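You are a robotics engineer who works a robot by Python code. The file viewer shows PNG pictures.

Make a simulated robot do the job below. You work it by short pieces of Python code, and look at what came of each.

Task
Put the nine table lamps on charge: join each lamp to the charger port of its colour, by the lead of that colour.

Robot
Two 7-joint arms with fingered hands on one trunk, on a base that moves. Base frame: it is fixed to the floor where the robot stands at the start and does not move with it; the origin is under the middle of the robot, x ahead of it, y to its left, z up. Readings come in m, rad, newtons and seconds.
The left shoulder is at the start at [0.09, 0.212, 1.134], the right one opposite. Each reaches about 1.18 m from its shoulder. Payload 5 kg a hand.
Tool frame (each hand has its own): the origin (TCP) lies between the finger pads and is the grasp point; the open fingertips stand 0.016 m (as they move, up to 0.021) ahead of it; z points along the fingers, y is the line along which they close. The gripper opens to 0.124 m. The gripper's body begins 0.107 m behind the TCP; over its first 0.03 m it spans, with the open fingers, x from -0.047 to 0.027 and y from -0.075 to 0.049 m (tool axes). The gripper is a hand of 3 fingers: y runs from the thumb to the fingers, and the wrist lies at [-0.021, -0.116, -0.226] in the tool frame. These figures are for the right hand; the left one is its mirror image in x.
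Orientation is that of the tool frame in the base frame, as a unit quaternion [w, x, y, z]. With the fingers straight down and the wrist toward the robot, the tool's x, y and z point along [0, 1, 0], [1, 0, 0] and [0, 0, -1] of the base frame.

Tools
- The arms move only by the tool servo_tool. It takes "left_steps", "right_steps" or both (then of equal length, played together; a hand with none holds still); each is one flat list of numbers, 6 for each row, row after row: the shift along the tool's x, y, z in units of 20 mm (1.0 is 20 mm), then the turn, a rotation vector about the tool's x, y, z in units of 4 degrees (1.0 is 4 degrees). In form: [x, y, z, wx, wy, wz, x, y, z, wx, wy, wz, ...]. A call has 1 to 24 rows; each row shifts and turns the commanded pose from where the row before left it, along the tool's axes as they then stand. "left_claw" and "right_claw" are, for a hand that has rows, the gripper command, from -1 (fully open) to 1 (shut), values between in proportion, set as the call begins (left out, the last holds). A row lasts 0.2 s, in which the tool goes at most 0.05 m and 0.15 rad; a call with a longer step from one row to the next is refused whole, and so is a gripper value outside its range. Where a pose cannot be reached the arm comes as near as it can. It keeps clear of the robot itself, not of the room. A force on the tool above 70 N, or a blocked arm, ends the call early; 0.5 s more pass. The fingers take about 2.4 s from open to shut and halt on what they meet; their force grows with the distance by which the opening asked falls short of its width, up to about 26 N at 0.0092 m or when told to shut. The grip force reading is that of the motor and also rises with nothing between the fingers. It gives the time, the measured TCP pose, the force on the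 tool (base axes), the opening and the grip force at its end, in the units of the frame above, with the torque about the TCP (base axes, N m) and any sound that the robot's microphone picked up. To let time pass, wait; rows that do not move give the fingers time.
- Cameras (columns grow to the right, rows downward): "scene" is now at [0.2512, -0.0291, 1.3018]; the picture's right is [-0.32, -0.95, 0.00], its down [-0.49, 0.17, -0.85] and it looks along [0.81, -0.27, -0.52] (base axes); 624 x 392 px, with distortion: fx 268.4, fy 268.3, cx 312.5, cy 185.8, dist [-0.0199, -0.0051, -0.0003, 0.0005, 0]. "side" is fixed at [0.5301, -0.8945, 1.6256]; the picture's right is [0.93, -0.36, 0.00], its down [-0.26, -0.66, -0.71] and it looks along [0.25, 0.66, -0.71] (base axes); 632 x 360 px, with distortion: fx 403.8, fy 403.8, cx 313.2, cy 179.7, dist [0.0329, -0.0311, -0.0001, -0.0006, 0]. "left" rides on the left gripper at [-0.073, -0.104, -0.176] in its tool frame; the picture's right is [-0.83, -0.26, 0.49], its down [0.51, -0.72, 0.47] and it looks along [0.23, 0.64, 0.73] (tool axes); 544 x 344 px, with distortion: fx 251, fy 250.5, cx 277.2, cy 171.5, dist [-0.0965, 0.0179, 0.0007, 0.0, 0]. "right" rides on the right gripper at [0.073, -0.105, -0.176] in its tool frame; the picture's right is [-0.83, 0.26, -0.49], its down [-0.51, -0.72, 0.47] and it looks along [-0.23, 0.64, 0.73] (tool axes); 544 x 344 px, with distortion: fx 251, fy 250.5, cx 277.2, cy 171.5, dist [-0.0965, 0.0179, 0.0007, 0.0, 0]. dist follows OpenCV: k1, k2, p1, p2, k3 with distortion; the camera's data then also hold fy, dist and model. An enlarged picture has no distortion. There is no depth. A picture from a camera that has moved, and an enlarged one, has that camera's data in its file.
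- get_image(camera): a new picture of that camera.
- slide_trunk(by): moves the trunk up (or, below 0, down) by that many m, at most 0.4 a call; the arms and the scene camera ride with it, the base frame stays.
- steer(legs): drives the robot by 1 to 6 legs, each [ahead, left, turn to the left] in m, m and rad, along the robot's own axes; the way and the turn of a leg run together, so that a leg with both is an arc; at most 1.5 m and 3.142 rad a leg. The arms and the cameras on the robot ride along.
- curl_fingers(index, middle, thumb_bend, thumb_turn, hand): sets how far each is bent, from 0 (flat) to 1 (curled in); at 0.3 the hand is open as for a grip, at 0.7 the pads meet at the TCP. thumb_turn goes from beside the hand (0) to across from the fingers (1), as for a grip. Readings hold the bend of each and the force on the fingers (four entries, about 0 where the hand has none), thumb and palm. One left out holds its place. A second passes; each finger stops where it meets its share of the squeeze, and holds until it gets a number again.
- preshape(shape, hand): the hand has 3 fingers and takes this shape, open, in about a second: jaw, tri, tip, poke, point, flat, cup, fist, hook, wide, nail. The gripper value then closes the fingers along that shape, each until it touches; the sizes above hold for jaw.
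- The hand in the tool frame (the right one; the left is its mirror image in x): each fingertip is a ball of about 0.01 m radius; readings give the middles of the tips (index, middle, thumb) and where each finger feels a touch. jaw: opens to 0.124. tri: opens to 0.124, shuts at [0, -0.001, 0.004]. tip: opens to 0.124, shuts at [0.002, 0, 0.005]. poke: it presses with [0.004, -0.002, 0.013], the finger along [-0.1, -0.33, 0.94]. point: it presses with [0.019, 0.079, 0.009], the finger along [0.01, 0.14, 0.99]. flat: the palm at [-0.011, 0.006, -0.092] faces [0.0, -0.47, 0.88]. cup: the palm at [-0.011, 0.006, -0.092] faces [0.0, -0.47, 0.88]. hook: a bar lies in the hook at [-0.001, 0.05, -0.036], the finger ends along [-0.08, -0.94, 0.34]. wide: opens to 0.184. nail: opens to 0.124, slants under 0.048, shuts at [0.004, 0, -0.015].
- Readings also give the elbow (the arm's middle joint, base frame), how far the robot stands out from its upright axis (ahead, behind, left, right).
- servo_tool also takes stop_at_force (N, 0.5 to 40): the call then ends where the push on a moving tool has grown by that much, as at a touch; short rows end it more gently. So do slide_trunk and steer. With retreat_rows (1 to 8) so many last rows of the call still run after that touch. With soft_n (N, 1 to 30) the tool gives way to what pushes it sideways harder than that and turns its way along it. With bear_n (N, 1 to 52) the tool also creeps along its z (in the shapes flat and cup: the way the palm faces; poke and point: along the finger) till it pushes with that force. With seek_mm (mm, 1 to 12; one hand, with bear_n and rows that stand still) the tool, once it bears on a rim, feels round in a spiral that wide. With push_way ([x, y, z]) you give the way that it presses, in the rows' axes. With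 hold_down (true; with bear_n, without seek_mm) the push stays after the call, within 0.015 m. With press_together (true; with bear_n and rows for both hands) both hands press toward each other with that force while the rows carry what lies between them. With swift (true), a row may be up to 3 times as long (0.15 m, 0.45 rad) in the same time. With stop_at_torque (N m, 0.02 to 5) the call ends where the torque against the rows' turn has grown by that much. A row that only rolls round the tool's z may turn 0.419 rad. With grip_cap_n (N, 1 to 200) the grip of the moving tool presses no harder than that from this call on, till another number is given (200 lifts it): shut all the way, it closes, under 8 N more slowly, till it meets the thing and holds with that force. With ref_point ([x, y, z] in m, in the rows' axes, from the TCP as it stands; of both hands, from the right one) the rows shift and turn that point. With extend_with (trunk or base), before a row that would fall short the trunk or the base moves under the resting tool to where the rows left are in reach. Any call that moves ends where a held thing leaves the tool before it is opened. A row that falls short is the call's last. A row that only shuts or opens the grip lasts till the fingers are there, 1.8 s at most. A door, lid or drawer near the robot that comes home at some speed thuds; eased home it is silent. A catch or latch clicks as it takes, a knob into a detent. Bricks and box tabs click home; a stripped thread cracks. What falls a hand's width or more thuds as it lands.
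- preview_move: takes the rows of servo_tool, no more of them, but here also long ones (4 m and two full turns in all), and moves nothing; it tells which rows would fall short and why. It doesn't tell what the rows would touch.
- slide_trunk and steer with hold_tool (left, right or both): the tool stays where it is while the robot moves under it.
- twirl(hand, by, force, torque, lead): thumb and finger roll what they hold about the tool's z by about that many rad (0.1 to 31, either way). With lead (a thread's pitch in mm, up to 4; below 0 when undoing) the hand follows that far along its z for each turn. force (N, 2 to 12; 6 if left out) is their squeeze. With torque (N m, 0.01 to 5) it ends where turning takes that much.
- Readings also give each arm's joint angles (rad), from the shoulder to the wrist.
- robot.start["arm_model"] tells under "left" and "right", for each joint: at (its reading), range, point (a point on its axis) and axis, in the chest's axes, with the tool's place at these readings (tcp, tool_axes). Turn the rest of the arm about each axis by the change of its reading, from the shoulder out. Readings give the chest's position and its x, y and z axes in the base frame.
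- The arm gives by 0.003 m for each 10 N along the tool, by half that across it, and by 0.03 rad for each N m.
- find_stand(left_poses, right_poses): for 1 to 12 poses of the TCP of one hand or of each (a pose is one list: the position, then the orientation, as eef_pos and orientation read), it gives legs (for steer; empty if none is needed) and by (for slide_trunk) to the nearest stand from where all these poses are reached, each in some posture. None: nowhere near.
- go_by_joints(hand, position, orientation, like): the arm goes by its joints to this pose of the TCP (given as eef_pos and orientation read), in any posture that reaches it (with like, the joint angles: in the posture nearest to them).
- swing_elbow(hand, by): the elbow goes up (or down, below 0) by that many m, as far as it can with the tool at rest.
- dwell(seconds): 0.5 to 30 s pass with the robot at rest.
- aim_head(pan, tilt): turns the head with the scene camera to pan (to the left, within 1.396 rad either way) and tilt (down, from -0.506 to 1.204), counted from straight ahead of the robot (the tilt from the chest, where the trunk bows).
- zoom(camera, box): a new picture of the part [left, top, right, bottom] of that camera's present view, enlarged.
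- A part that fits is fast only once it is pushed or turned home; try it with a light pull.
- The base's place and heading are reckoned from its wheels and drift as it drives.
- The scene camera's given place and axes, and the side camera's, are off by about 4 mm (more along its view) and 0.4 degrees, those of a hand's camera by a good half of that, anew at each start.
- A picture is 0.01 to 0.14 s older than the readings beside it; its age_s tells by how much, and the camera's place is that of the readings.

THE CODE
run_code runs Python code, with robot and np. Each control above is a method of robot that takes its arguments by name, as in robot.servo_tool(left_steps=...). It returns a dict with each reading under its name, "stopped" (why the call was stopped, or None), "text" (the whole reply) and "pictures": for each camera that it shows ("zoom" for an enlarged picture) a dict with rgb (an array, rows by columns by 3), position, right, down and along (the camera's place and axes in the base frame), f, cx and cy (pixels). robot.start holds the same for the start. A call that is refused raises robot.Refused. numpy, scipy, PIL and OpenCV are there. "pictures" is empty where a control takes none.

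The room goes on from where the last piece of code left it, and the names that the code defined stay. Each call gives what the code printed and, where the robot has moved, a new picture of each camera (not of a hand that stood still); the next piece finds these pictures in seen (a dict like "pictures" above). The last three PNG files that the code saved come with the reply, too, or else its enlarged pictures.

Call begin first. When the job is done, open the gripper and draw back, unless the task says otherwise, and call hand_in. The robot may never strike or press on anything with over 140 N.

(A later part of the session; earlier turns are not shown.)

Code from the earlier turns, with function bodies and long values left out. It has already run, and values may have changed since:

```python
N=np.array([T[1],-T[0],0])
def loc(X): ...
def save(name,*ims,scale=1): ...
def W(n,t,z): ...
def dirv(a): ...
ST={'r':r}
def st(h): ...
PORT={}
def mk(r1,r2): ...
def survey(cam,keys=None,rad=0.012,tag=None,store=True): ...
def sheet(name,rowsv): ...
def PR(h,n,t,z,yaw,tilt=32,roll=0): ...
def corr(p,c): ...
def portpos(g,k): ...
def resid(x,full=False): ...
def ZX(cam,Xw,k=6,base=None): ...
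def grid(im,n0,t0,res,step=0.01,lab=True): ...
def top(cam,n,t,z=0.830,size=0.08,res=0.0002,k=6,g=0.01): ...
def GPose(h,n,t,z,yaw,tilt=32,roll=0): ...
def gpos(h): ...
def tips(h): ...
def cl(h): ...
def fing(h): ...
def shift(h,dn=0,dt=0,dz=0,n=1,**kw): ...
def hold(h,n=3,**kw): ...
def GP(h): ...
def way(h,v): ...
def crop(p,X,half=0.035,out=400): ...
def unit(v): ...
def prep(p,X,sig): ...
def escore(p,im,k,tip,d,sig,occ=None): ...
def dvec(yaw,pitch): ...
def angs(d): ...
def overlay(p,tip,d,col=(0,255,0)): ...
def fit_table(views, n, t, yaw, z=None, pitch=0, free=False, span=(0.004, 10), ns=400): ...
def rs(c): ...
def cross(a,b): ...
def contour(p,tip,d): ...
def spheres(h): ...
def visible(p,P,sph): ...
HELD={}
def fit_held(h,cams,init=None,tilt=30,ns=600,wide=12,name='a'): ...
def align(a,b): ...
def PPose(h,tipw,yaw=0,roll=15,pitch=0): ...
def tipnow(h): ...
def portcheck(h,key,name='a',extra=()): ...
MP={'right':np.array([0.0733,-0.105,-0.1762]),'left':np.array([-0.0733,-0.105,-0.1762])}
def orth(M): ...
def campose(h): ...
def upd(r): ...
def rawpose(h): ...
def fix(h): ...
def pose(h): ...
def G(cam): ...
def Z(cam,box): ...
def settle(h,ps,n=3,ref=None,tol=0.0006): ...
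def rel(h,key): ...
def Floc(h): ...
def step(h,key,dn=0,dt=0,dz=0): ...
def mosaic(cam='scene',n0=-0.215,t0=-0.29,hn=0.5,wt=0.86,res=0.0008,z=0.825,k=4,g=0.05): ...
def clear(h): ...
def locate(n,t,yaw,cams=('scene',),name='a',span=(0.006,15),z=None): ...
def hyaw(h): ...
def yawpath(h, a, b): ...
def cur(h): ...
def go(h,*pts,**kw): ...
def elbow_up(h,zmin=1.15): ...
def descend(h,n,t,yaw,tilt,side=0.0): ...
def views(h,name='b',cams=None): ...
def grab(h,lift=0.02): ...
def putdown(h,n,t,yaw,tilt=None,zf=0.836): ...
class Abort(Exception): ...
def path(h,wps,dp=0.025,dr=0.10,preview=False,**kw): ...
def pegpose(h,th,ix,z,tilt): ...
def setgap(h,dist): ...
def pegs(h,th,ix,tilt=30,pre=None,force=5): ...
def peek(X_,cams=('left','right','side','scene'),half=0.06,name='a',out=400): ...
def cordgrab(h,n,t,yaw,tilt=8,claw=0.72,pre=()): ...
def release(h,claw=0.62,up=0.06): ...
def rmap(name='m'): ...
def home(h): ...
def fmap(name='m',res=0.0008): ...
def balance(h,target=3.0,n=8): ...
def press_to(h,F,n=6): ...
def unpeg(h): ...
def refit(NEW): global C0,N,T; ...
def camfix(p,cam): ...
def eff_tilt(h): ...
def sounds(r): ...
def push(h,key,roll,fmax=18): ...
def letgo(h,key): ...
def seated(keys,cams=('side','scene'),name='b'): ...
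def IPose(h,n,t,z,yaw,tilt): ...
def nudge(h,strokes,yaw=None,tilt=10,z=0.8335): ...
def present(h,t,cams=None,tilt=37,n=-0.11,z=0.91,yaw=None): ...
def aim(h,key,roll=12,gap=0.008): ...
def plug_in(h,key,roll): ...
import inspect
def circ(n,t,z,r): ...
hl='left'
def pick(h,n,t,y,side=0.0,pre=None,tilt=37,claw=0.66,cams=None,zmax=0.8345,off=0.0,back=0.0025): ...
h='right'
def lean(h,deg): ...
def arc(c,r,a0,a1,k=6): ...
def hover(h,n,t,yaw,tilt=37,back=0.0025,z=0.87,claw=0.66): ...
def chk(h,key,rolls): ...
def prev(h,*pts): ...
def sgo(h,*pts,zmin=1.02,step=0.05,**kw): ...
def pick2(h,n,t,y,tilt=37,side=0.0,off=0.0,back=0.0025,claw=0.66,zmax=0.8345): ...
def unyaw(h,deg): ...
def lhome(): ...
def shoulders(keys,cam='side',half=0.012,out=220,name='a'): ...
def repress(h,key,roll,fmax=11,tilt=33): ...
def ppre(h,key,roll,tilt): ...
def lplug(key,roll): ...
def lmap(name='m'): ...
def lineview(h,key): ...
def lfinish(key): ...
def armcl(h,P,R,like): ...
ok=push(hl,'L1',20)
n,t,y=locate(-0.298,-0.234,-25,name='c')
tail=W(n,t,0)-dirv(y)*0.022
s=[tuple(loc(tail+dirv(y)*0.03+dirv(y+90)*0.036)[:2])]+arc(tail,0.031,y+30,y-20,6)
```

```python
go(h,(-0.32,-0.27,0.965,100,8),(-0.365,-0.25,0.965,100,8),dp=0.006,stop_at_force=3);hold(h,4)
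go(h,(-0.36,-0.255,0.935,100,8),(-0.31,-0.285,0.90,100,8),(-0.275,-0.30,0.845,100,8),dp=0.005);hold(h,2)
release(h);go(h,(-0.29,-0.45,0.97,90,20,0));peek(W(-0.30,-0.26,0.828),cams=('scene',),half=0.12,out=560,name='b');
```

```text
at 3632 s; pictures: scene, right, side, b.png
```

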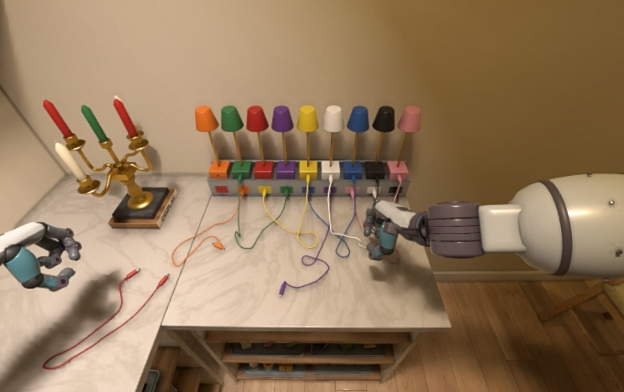

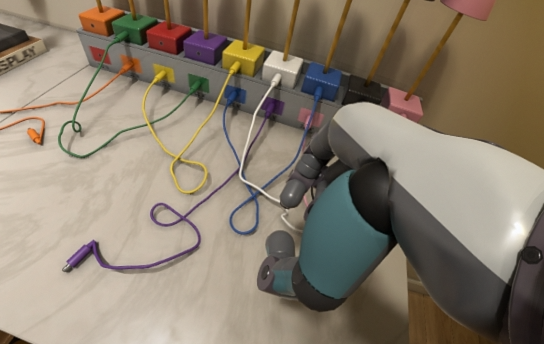

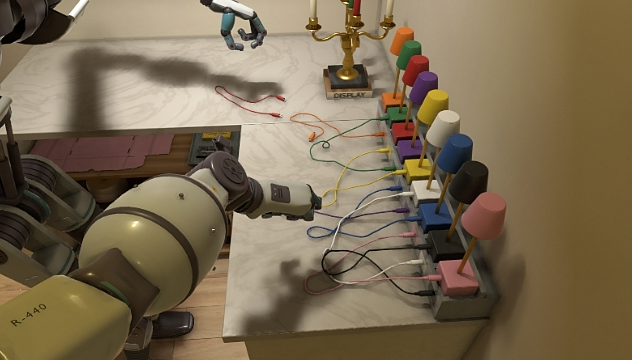

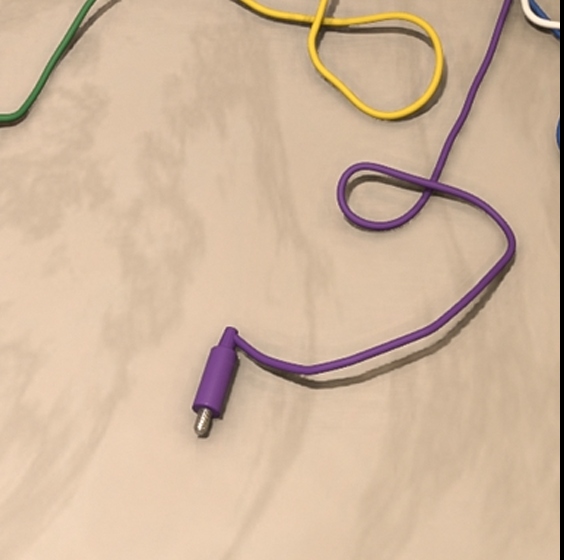

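```python
st(h); st(hl)
```

```text
right tcp [-0.2894 -0.4494  0.9522] q [ 1.87  1.08 -2.07  2.33  0.49 -0.86  1.83] elb [-0.54 -0.93  1.32] F [-0.2, -0.4, -0.5] open 0.0241 ff 0.0 chest z 1.3403
left tcp [-0.3996  0.1688  1.0158] q [ 1.89  1.96 -1.9   2.33  1.04 -0.69  1.03] elb [-0.96  0.35  1.32] F [0.6, -0.3, -0.7] open 0.021 ff 0.1 chest z 1.3403
at 3632 s; pictures: none, as the robot has not moved
```

```python
fmap('m'); lmap('m2')
n,t,y=locate(-0.345,-0.233,165)
```

```text
plug middle [-0.3456 -0.2367] yaw 170.5 score 42
at 3632 s; pictures: m.png, m2.png, a.png
```

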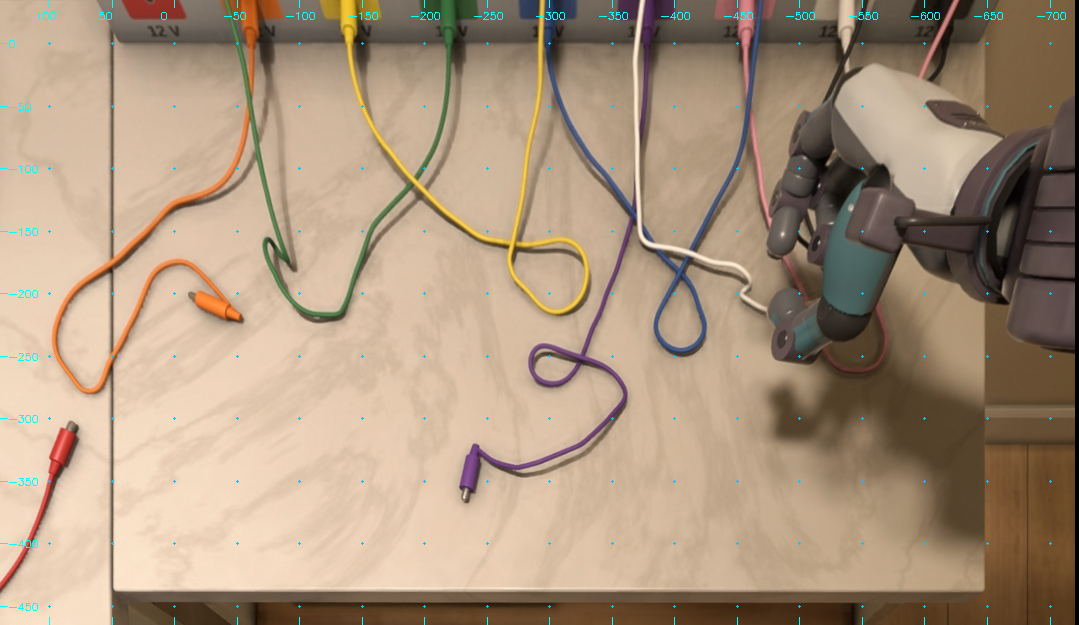

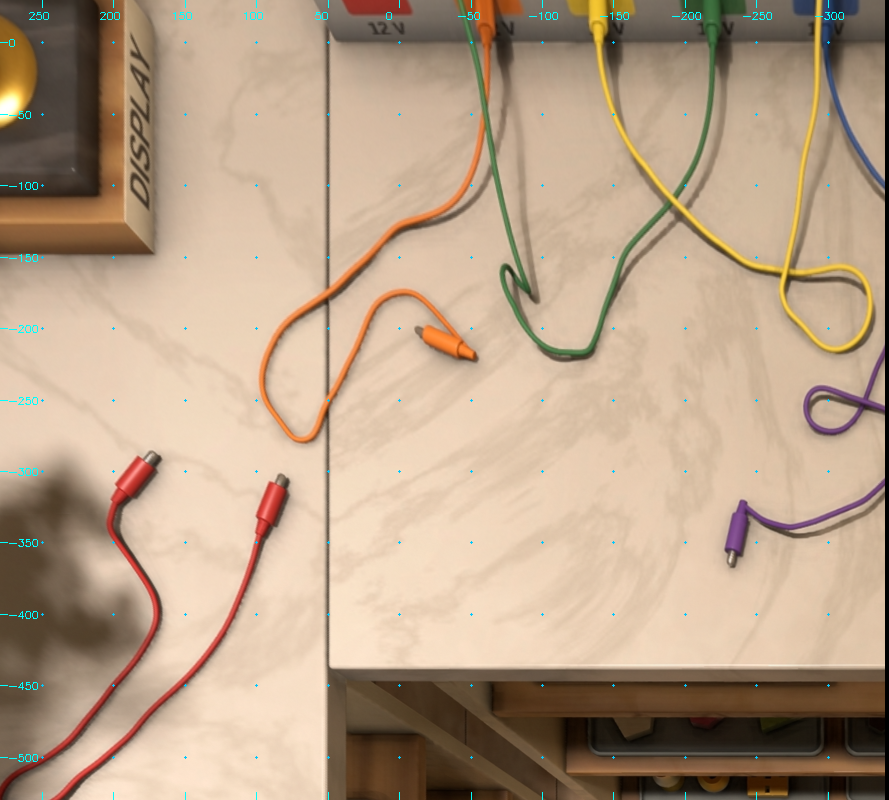

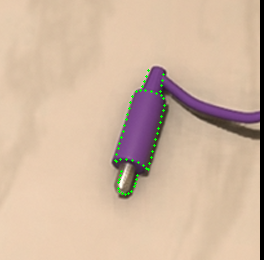

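```python
upd(robot.swing_elbow(hand=h,by=-0.1))
print(prev(h,(-0.30,-0.30,0.95,130,25,0),(-0.30,-0.237,0.93,170,39,0),(-0.343,-0.237,0.87,170,39,0),(-0.343,-0.237,0.835,170,39,0)))
st(h)
```

```text
every row is in reach
right 
right tcp [-0.2892 -0.4487  0.9517] q [ 1.34  1.13 -1.46  2.33  0.57 -0.99  1.54] elb [-0.59 -0.94  1.22] F [-0.8, 0.3, -0.9] open 0.0241 ff 0.0 chest z 1.3403
at 3634 s; pictures: scene, side
```

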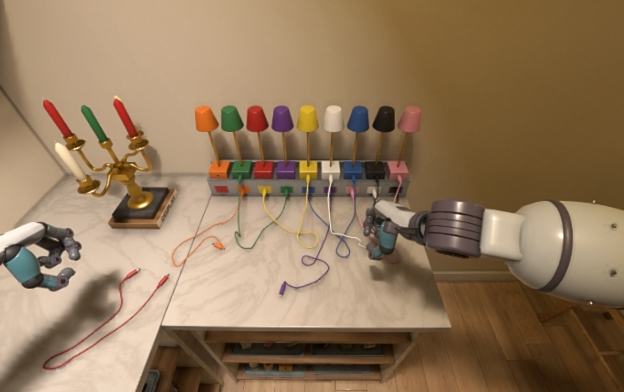

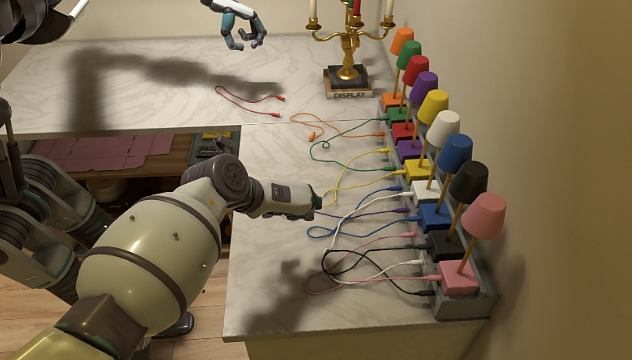

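```python
go(h,(-0.31,-0.30,0.96,130,25,0),claw=0.66);print(cl(h));st(h)
go(h,(-0.33,-0.237,0.94,170,35,0));print(cl(h));st(h)
```

```text
{'table': 0.23, 'lamps': 0.255, 'candles': 0.537, 'shelf': 0.874}
right tcp [-0.3083 -0.2954  0.9452] q [ 1.5   0.86 -1.61  2.11  1.11 -0.67  0.8 ] elb [-0.48 -0.87  1.22] F [0.4, -0.8, -0.6] open 0.0193 ff 0.0 chest z 1.3418
{'table': 0.192, 'lamps': 0.139, 'candles': 0.431, 'shelf': 0.844}
right tcp [-0.3357 -0.2375  0.9288] q [ 1.46  0.59 -1.55  1.73  2.01 -0.96 -0.34] elb [-0.41 -0.76  1.18] F [0.3, 1.0, -0.5] open 0.0193 ff 0.1 chest z 1.341
at 3638 s; pictures: scene, right, side
```

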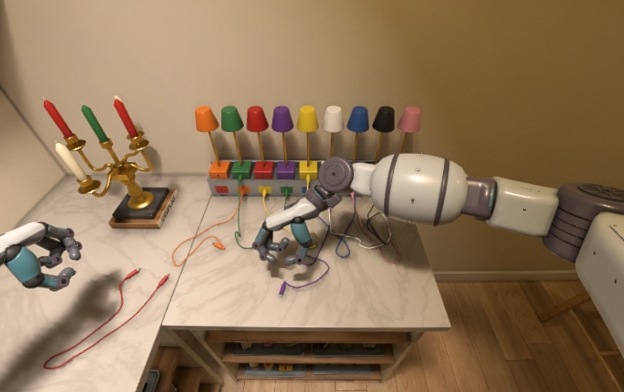

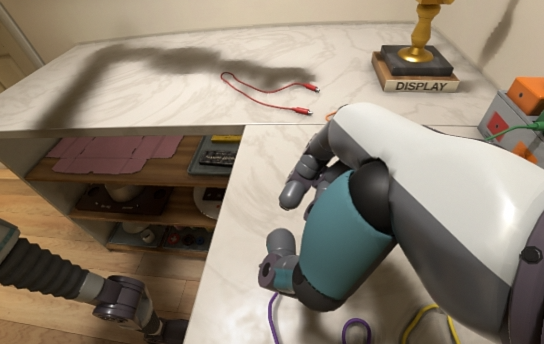

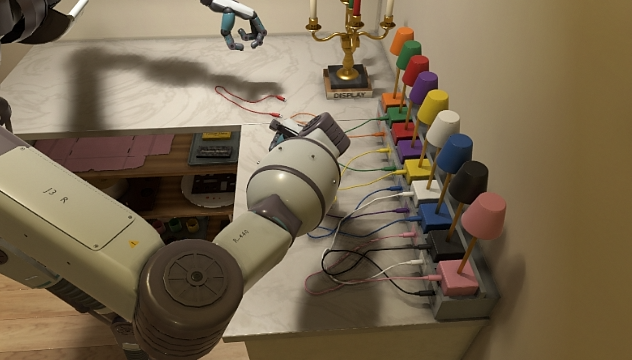

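```python
go(h,(n+0.002,t,0.872,y,39,0),dp=0.015);print(cl(h));st(h)
ok=pick2(h,n,t,y,tilt=39,back=0.002);print(ok)
```

```text
{'table': 0.113, 'lamps': 0.141, 'candles': 0.428, 'shelf': 0.875}
right tcp [-0.3496 -0.2342  0.8575] q [ 1.37  0.55 -1.58  1.63  2.04 -0.96 -0.43] elb [-0.42 -0.75  1.14] F [-0.5, -0.1, -0.1] open 0.0193 ff 0.1 chest z 1.3412
STOPPED stopped in row 14 (right hand): the force on the tool changed by as much as was asked; the commanded pose now lies on the row's line, as far along as 
down at [-0.3438 -0.2357  0.8305]
tips [0.0052, 0.0209, -0.015] [0.0024, -0.0207, -0.0154] ff [0.0, 0.1, 0.0, 0.0, 0.0, 0.0] touch None open 0.0213 grip 0.1 F [0.58, 0.16, 2.52]
tips [0.0059, 0.0105, -0.013] [0.0029, -0.0148, -0.0163] ff [11.5, 0.1, 0.0, 0.1, 11.0, 0.0] touch [[0.0026, 0.0034, -0.0069], None, [0.0049, -0.008, -0.007]] open 0.0007 grip 11.7 F [-0.07, -0.51, 0.17]
right tcp [-0.3486 -0.2339  0.8459] q [ 1.34  0.55 -1.57  1.61  2.03 -0.96 -0.45] elb [-0.42 -0.74  1.13] F [0.1, 0.1, 0.4] open 0.0007 ff 12.1 chest z 1.3412
True
at 3656 s; pictures: scene, right, side, b.png
```

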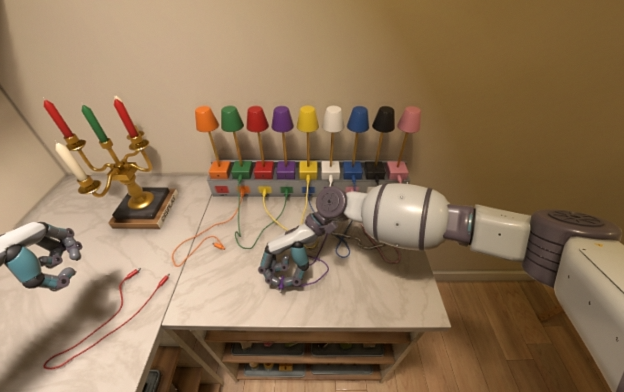

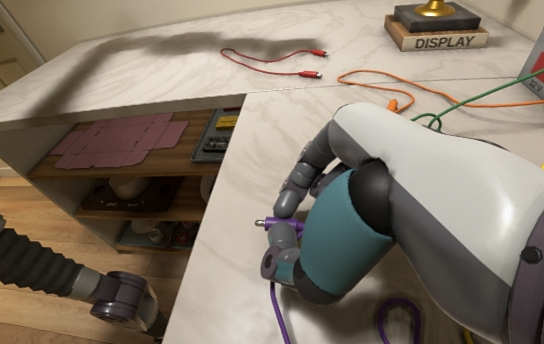

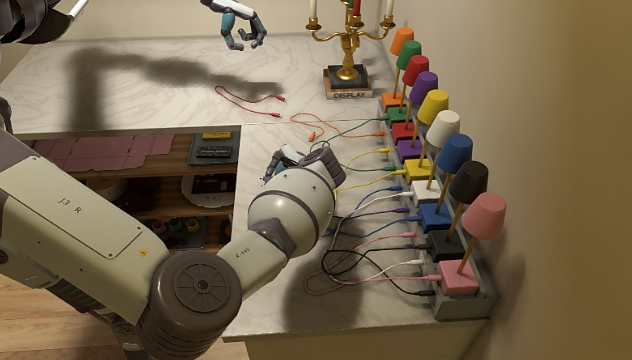

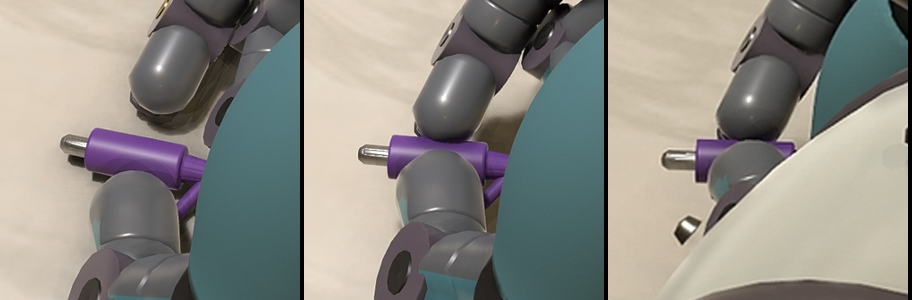

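```python
go(h,(-0.33,-0.24,0.93,170,37,0),dp=0.012)
go(h,(-0.28,-0.25,0.945,120,25,0),(-0.24,-0.25,0.945,70,25,0),dr=0.08);st(h);print(cl(h))
go(h,(-0.18,-0.23,0.945,25,35,4),dr=0.08);st(h);print(cl(h))
present(h,-0.223,tilt=39,n=-0.11,z=0.945,cams=[h,'side']);st(h)
chk(h,'L3',(12,16,20,24))
```

```text
right tcp [-0.2379 -0.2477  0.9307] q [ 1.24  0.57 -1.42  2.13  0.29 -1.49  2.  ] elb [-0.45 -0.75  1.1 ] F [0.0, -0.1, -0.1] open 0.0001 ff 11.6 chest z 1.341
{'table': 0.201, 'lamps': 0.299, 'candles': 0.393, 'shelf': 0.743}
right tcp [-0.1769 -0.2281  0.928 ] q [ 1.13  0.28 -1.3   1.88  0.08 -1.95  2.54] elb [-0.44 -0.63  1.03] F [0.0, 0.3, -1.0] open 0.0001 ff 11.5 chest z 1.3415
{'table': 0.141, 'lamps': 0.231, 'candles': 0.301, 'shelf': 0.678}
held: along 25.6 mm, off 0.4 1.3 mm, yaw -5.8, droop -7.1 deg; tip [-0.0835 -0.2139  0.9453] [14.  12.6] 72.9
eff tilt 27.0
right tcp [-0.1028 -0.2206  0.932 ] q [ 1.4   0.21 -1.52  1.64  0.4  -1.89  2.99] elb [-0.37 -0.59  1.13] F [0.3, -0.1, 0.8] open 0.0001 ff 12.0 chest z 1.341
12 cam [-0.006 -0.16   1.117] every row is in reach
16 cam [-0.006 -0.174  1.121] every row is in reach
20 cam [-0.006 -0.189  1.124] every row is in reach
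24 cam [-0.006 -0.203  1.126] every row is in reach
at 3671 s; pictures: scene, right, side, c.png
```

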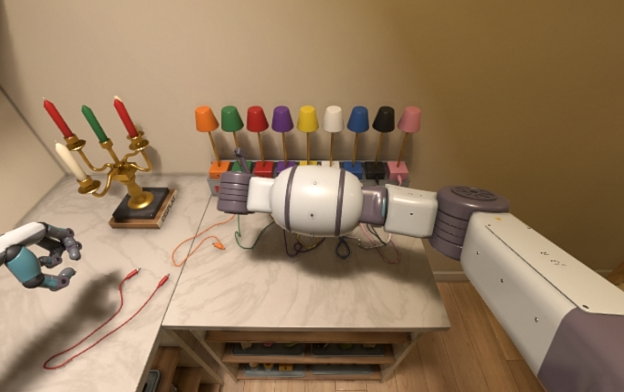

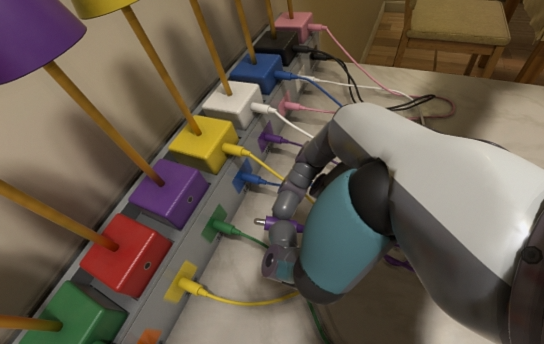

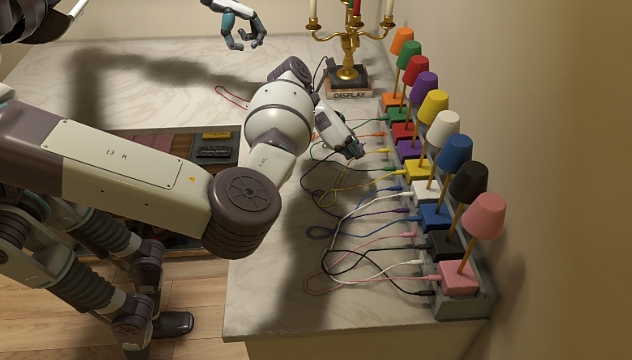

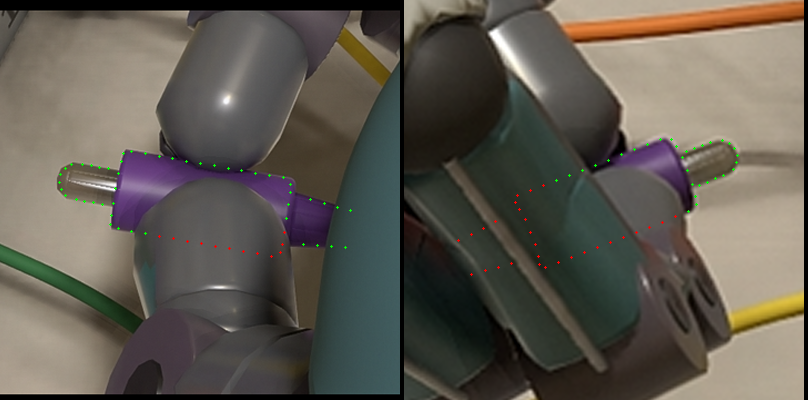

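```python
ok=aim(h,'L3',20,gap=0.006);print(ok);lineview(h,'L3')
```

```text
held: along 24.4 mm, off -0.9 0.7 mm, yaw -9.6, droop -8.7 deg; tip [ 0.0004 -0.2223  0.9238] [0.3 9.4] 38.0
seen shift in hand (mm) [1.5 0.5 0.1]
tilt 27.0 cam [-0.0272 -0.1872  1.1247] rel [-7.4  1.   0.8]
right tcp [-0.0229 -0.222   0.9097] q [ 1.39  0.11 -1.31  1.26  0.61 -1.79  2.92] elb [-0.36 -0.54  1.13] F [-0.2, 0.9, 1.1] open 0.0004 ff 11.6 chest z 1.3414
{'table': 0.212, 'lamps': 0.005, 'candles': 0.222, 'shelf': 0.642}
True
at 3677 s; pictures: scene, right, side, a.png, b.png
```

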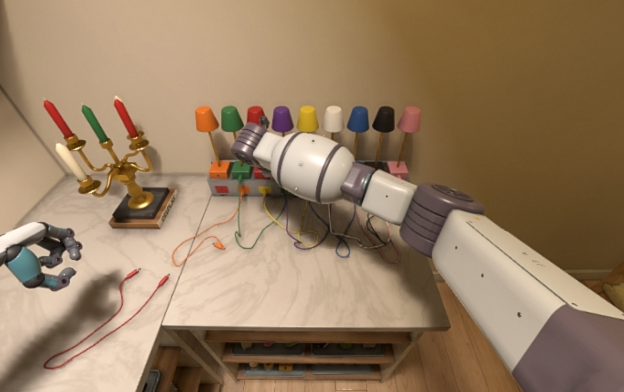

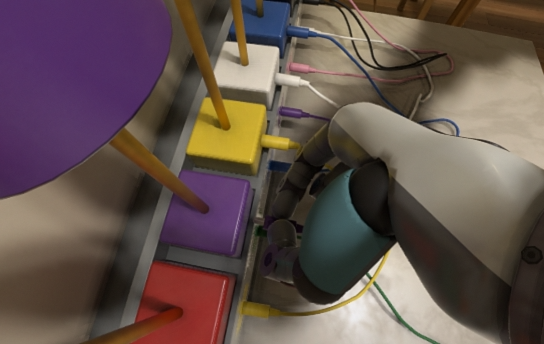

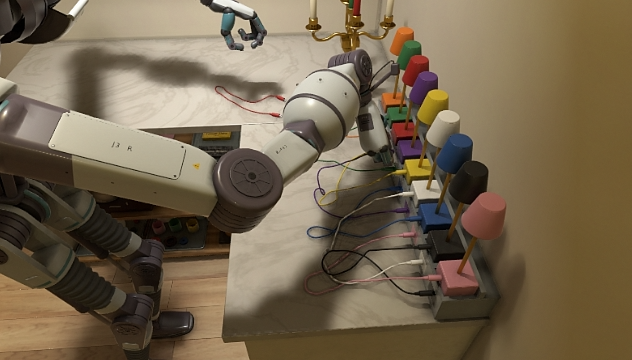

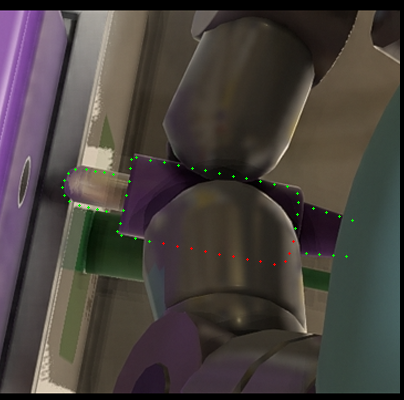

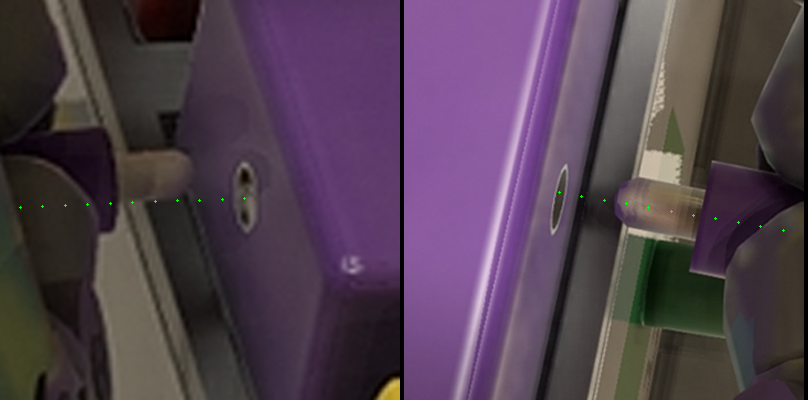

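```python
old=HELD[h]
fit_held(h,[h,'side'],tilt=eff_tilt(h),wide=7,name='a');print(rel(h,'L3'),(HELD[h][0]-old[0])*1000)
import dis
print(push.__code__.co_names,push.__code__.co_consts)
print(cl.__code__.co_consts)
```

```text
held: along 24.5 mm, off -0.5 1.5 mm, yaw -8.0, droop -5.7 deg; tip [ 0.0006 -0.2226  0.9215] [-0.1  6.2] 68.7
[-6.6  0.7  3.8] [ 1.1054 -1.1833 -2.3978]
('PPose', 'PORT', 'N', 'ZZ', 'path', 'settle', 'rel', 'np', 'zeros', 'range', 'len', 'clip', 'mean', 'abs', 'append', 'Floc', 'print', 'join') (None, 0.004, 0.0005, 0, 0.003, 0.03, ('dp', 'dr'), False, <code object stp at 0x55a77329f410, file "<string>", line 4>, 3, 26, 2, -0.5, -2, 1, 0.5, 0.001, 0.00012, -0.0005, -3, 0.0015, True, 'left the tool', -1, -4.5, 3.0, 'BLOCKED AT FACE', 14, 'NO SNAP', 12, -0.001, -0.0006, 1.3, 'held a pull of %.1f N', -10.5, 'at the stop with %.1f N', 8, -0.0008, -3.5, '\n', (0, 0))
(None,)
at 3677 s; pictures: a.png
```

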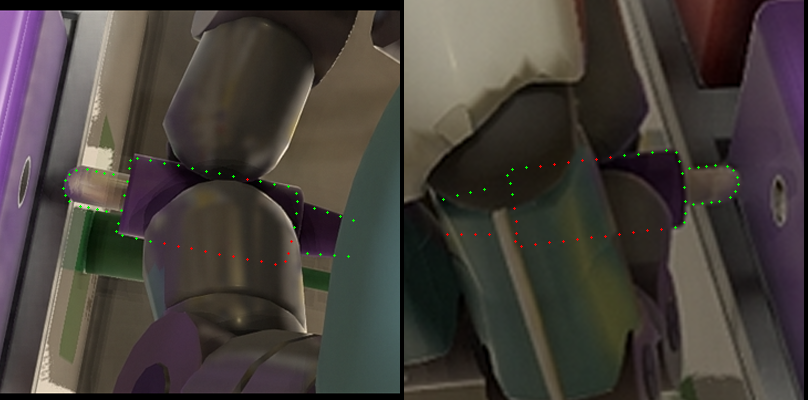

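```python
print(eff_tilt(h))
```

```text
21.2647221254559
at 3677 s; pictures: none, as the robot has not moved
```

```python
lean(h,4)
ps=PPose(h,PORT['L3']-0.005*N,0,20);path(h,[ps],dp=0.004,dr=0.03);settle(h,ps,n=2)
print(rel(h,'L3'),cl(h));st(h);lineview(h,'L3')
P,R=pose(h);print(loc(P+R@MP[h]))
peek(P+R@MP[h],cams=('side',),half=0.08,name='c',out=500);
```

```text
eff 25.3
[-5.4 -0.1  0.3] {'table': 0.214, 'lamps': -0.006, 'candles': 0.219, 'shelf': 0.64}
right tcp [-0.0222 -0.2222  0.9072] q [ 1.39  0.09 -1.29  1.22  0.65 -1.8   2.9 ] elb [-0.36 -0.53  1.13] F [0.5, 0.0, -0.7] open 0.0004 ff 12.1 chest z 1.3414
[-0.0157 -0.1893  1.1224]
at 3680 s; pictures: scene, side, b.png, c.png
```

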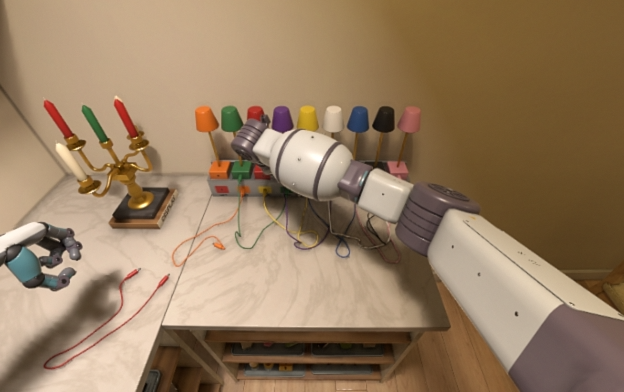

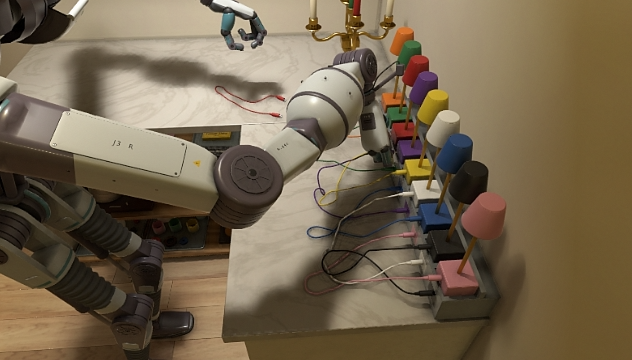

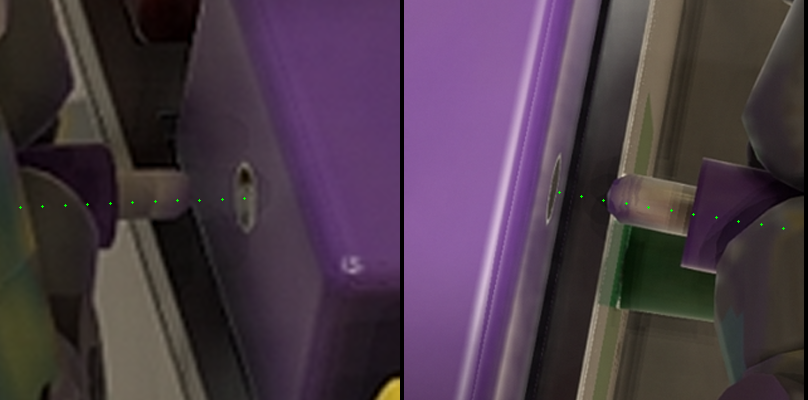

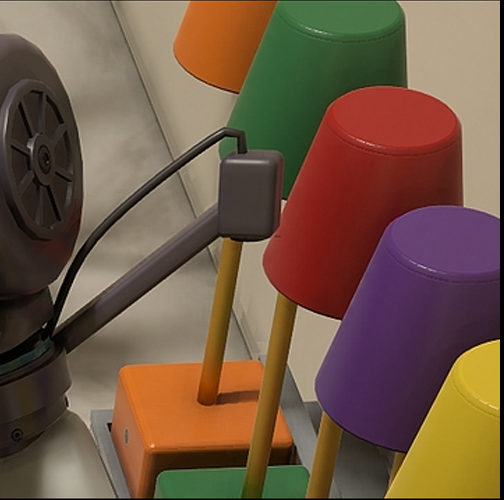

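```python
ok=push(h,'L3',20);print(ok);st(h)
P,R=pose(h);print(loc(P+R@MP[h]))
ims=peek(P+R@MP[h],cams=('side',),half=0.08,name=None,out=360)+peek(PORT['L3']-0.012*N,cams=(h,'side'),half=0.03,name=None,out=360);save('c',*ims)
```

```text
[-2.9  0.1 -0.2] F[ 0.  -0.1  0.2] 
[-1.3 -0.1  0.8] F[ 0.1  0.2 -0.2] 
[-0.2  0.3  0.1] F[ 0.4  0.1 -0.4] 
[1.7 0.9 0.7] F[-0.6  1.2  0.2] 
[ 2.3  0.3 -0.8] F[-1.   2.7  0.7] 
[ 2.9 -0.  -0.7] F[-1.9  0.8  0.1] 
[ 4.4 -0.5 -1.1] F[-3.3  0.6  0.8] 
[ 4.3 -0.8 -0.9] F[-4.2  1.   1. ] 
[ 7.2 -0.2 -0.3] F[-5.2 -0.1 -0.1] 
[ 7.7 -0.2 -0.7] F[-4.7 -0.8  0.6] 
[ 8.1 -0.2 -0.8] F[-5.2 -0.6  1.4] 
[ 8.7 -0.3 -0.5] F[-8.2 -0.8  0.2] 
[ 9.1 -0.2 -0.4] F[-10.7  -1.5  -0.8] 
[10.1  0.2  0.3] F[-10.7  -1.4   0.3] 
[10.2  0.2  0.2] F[-11.3  -1.    1.2] 
[10.7 -0.8  0.8] F[-13.   -1.2   0.6] 
[12.5  0.3  1.9] F[-10.   -0.8   1.7] 
[13.2  0.8  1.7] F[-10.4  -0.6   0.6] heard: snap
[13.1  0.8  1.7] F[-6.5 -0.5  1.2] 
[13.2  0.8  1.7] F[-6.1 -0.3  1.1] 
[13.2  0.8  1.5] F[-2.8 -0.1  3.2] 
[13.1  0.7  1.5] F[0.4 0.5 2.5] 
[13.   0.5  1.4] F[3.5 2.2 2.9] 
held a pull of 3.5 N
[13.1  0.5  1.4] F[1.  0.8 2.3] 
[13.5  0.6  1.1] F[-2.   0.4  3.3] 
[13.8 -0.3  0.8] F[-4.2  0.8  2. ] 
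[14.  -0.4  0.8] F[-7.3 -0.6  1.4] 
[14.  -0.4  0.8] F[-7.1 -0.5  1.7] 
[14.1 -0.6  1.6] F[-8.7 -0.9  1.9] 
[14.4 -0.7  1.5] F[-9.6 -1.   3.4] 
[15.1 -1.5  0.6] F[-11.3  -0.9   3.3] 
at the stop with 11.3 N
[15.2 -1.6  0.6] F[-11.2  -0.5   3.5] 
[15.1 -1.7  0.6] F[-8.  -0.9  3.7] 
[15.1 -1.7  0.6] F[-7.6 -0.8  3.7] 
[15.1 -1.7  0.6] F[-4.7 -0.4  3.8] 
[15.  -1.6  0.5] F[-2.5 -1.5  4.3] 
True
right tcp [-0.0017 -0.2238  0.9073] q [ 1.41  0.07 -1.29  1.15  0.64 -1.76  2.87] elb [-0.36 -0.53  1.14] F [-2.5, -0.4, 3.9] open 0.0 ff 26.5 chest z 1.3415
[ 0.0026 -0.1908  1.1225]
at 3724 s; pictures: scene, right, side, c.png
```

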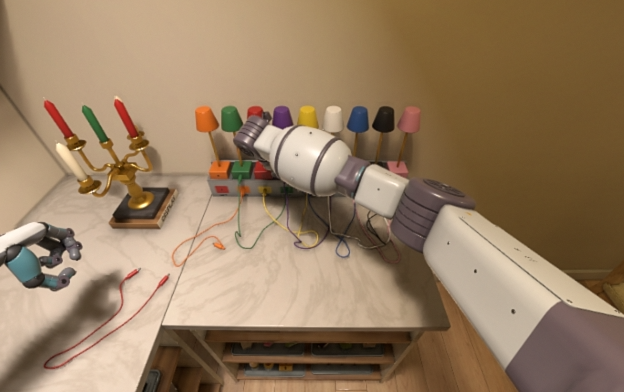

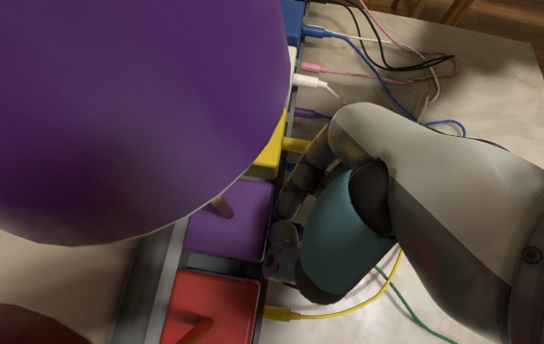

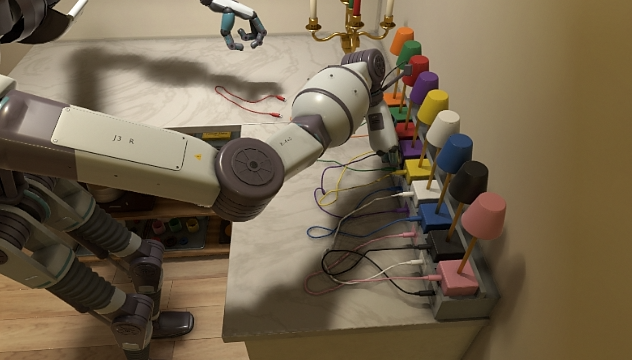

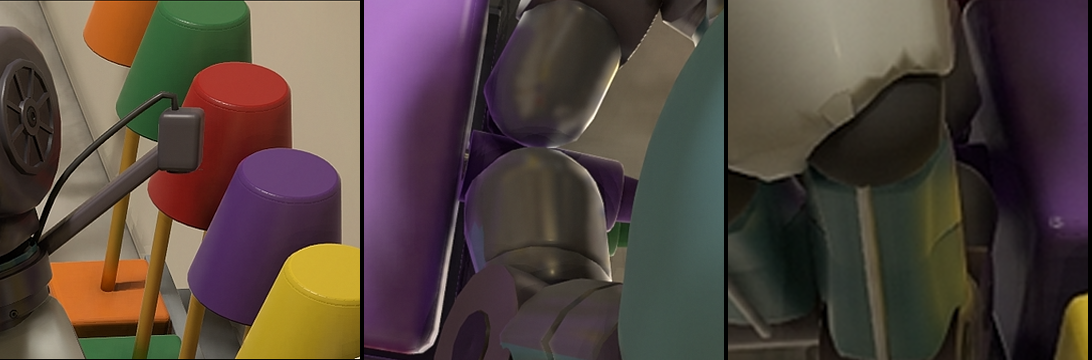

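```python
letgo(h,'L3');st(h);home(h);st(h)
seated(['L3','L4','C5']);fmap('m')
```

```text
let go []
right tcp [-0.058  -0.222   0.9706] q [ 1.41  0.13 -1.25  1.4   0.68 -1.94  2.96] elb [-0.36 -0.56  1.14] F [0.0, -0.3, 0.5] open 0.0212 ff 0.1 chest z 1.342
right tcp [-0.2887 -0.8189  1.0638] q [ 1.47  1.76 -1.39  2.14  1.18 -0.7   1.06] elb [-0.84 -1.    1.36] F [0.0, 0.3, 0.2] open 0.0212 ff 0.0 chest z 1.3417
at 3737 s; pictures: scene, right, side, b.png, m.png
```

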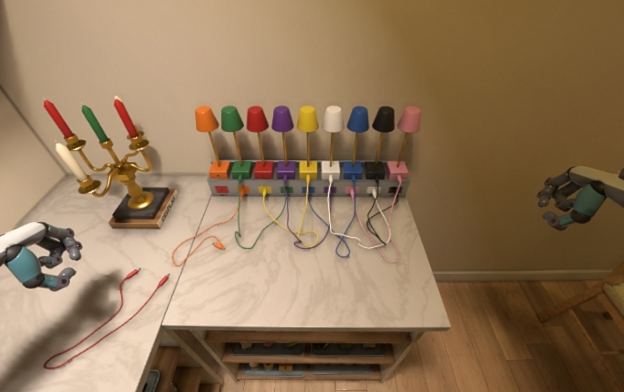

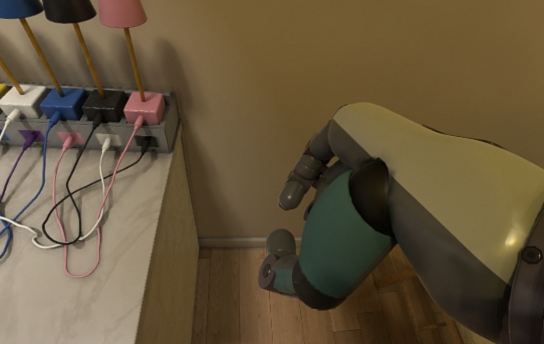

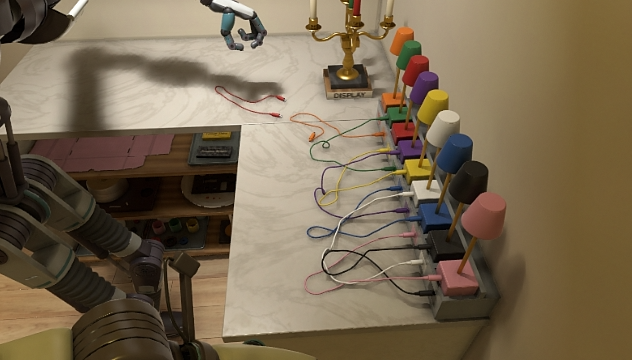

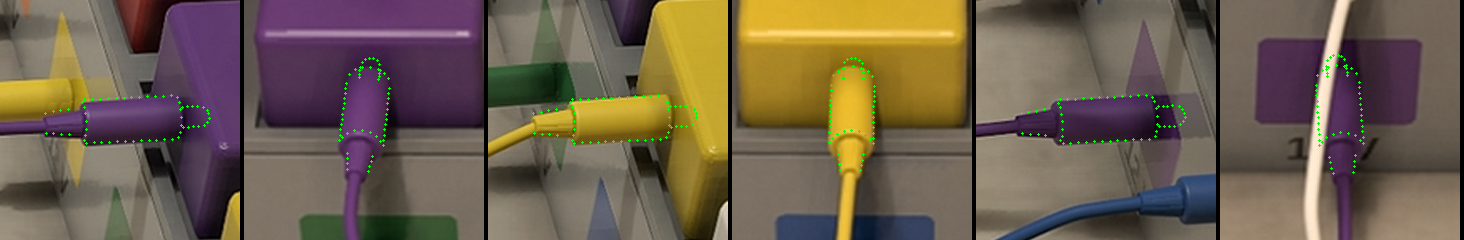

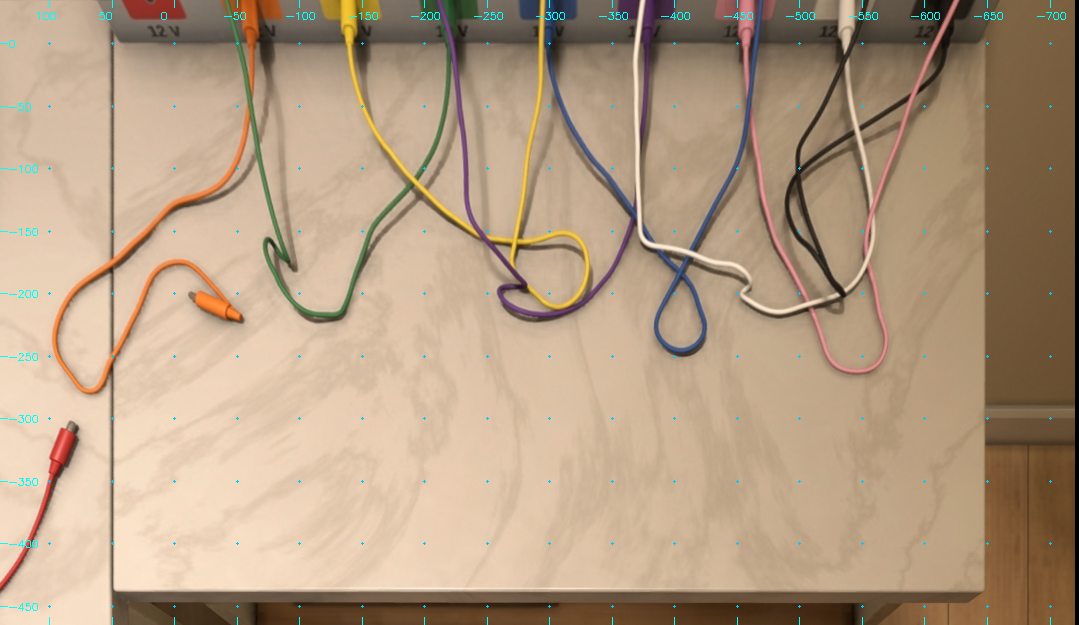

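```python
n,t,y=locate(-0.21,-0.033,65)
save('m',mosaic(n0=-0.22,t0=-0.02,hn=0.24,wt=0.30,res=0.0003,k=3))
```

```text
plug middle [-0.2117 -0.033 ] yaw 66.2 score 47
at 3737 s; pictures: a.png, m.png
```

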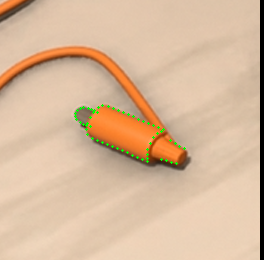

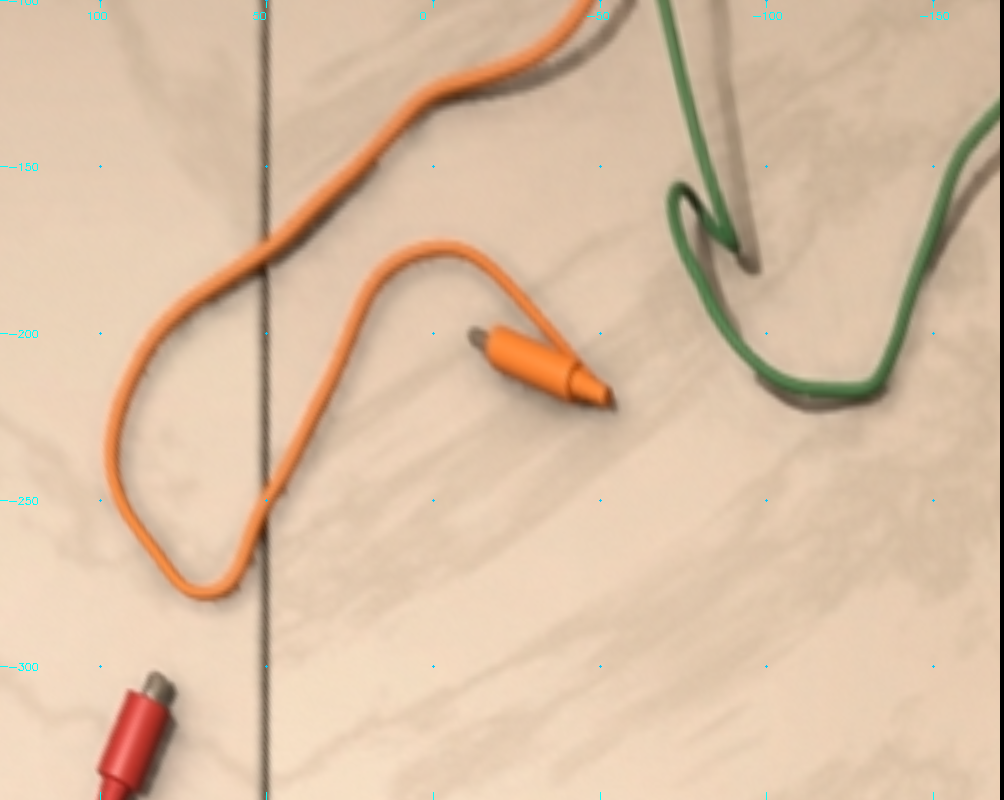

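```python
go(h,(-0.29,-0.45,0.98,90,12,0));st(h)
if ST['r']['right_elbow'][2]>1.25: upd(robot.swing_elbow(hand=h,by=-0.1))
go(h,(-0.25,-0.2,0.97,90,10,0),(-0.20,-0.04,0.95,90,10,0));st(h);print(cl(h))
tail=W(-0.2205,-0.053,0)
nudge(h,[arc(tail,0.037,35,125,7)],lift=0.001)
st(h)
go(h,(-0.28,-0.20,0.95,90,10,0))
save('m',mosaic(n0=-0.22,t0=-0.02,hn=0.24,wt=0.30,res=0.0003,k=3))
```

```text
right tcp [-0.2924 -0.4499  0.9623] q [ 1.4   1.07 -1.49  2.35  0.57 -1.18  1.51] elb [-0.56 -0.93  1.23] F [0.4, -0.1, -0.5] open 0.0212 ff 0.1 chest z 1.3431
right tcp [-0.2006 -0.0445  0.9364] q [ 1.46  0.12 -1.53  1.68  0.54 -1.45  1.64] elb [-0.35 -0.54  1.16] F [-0.2, 0.2, -0.8] open 0.0212 ff 0.1 chest z 1.3426
{'table': 0.241, 'lamps': 0.232, 'candles': 0.198, 'shelf': 0.558}
STOPPED stopped in row 16 (right hand): the force on the tool changed by as much as was asked; the commanded pose now lies on the row's line, as far along as 
stroke at z 0.8299 end [-0.2415 -0.0245  0.833 ] [0.6 0.5 1.1]
right tcp [-0.2421 -0.0289  0.8828] q [ 1.38  0.09 -1.59  1.69  0.44 -1.46  1.71] elb [-0.37 -0.53  1.12] F [-0.6, -0.4, -0.3] open 0.0001 ff 0.1 chest z 1.3416
at 3764 s; pictures: scene, right, side, m.png
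```

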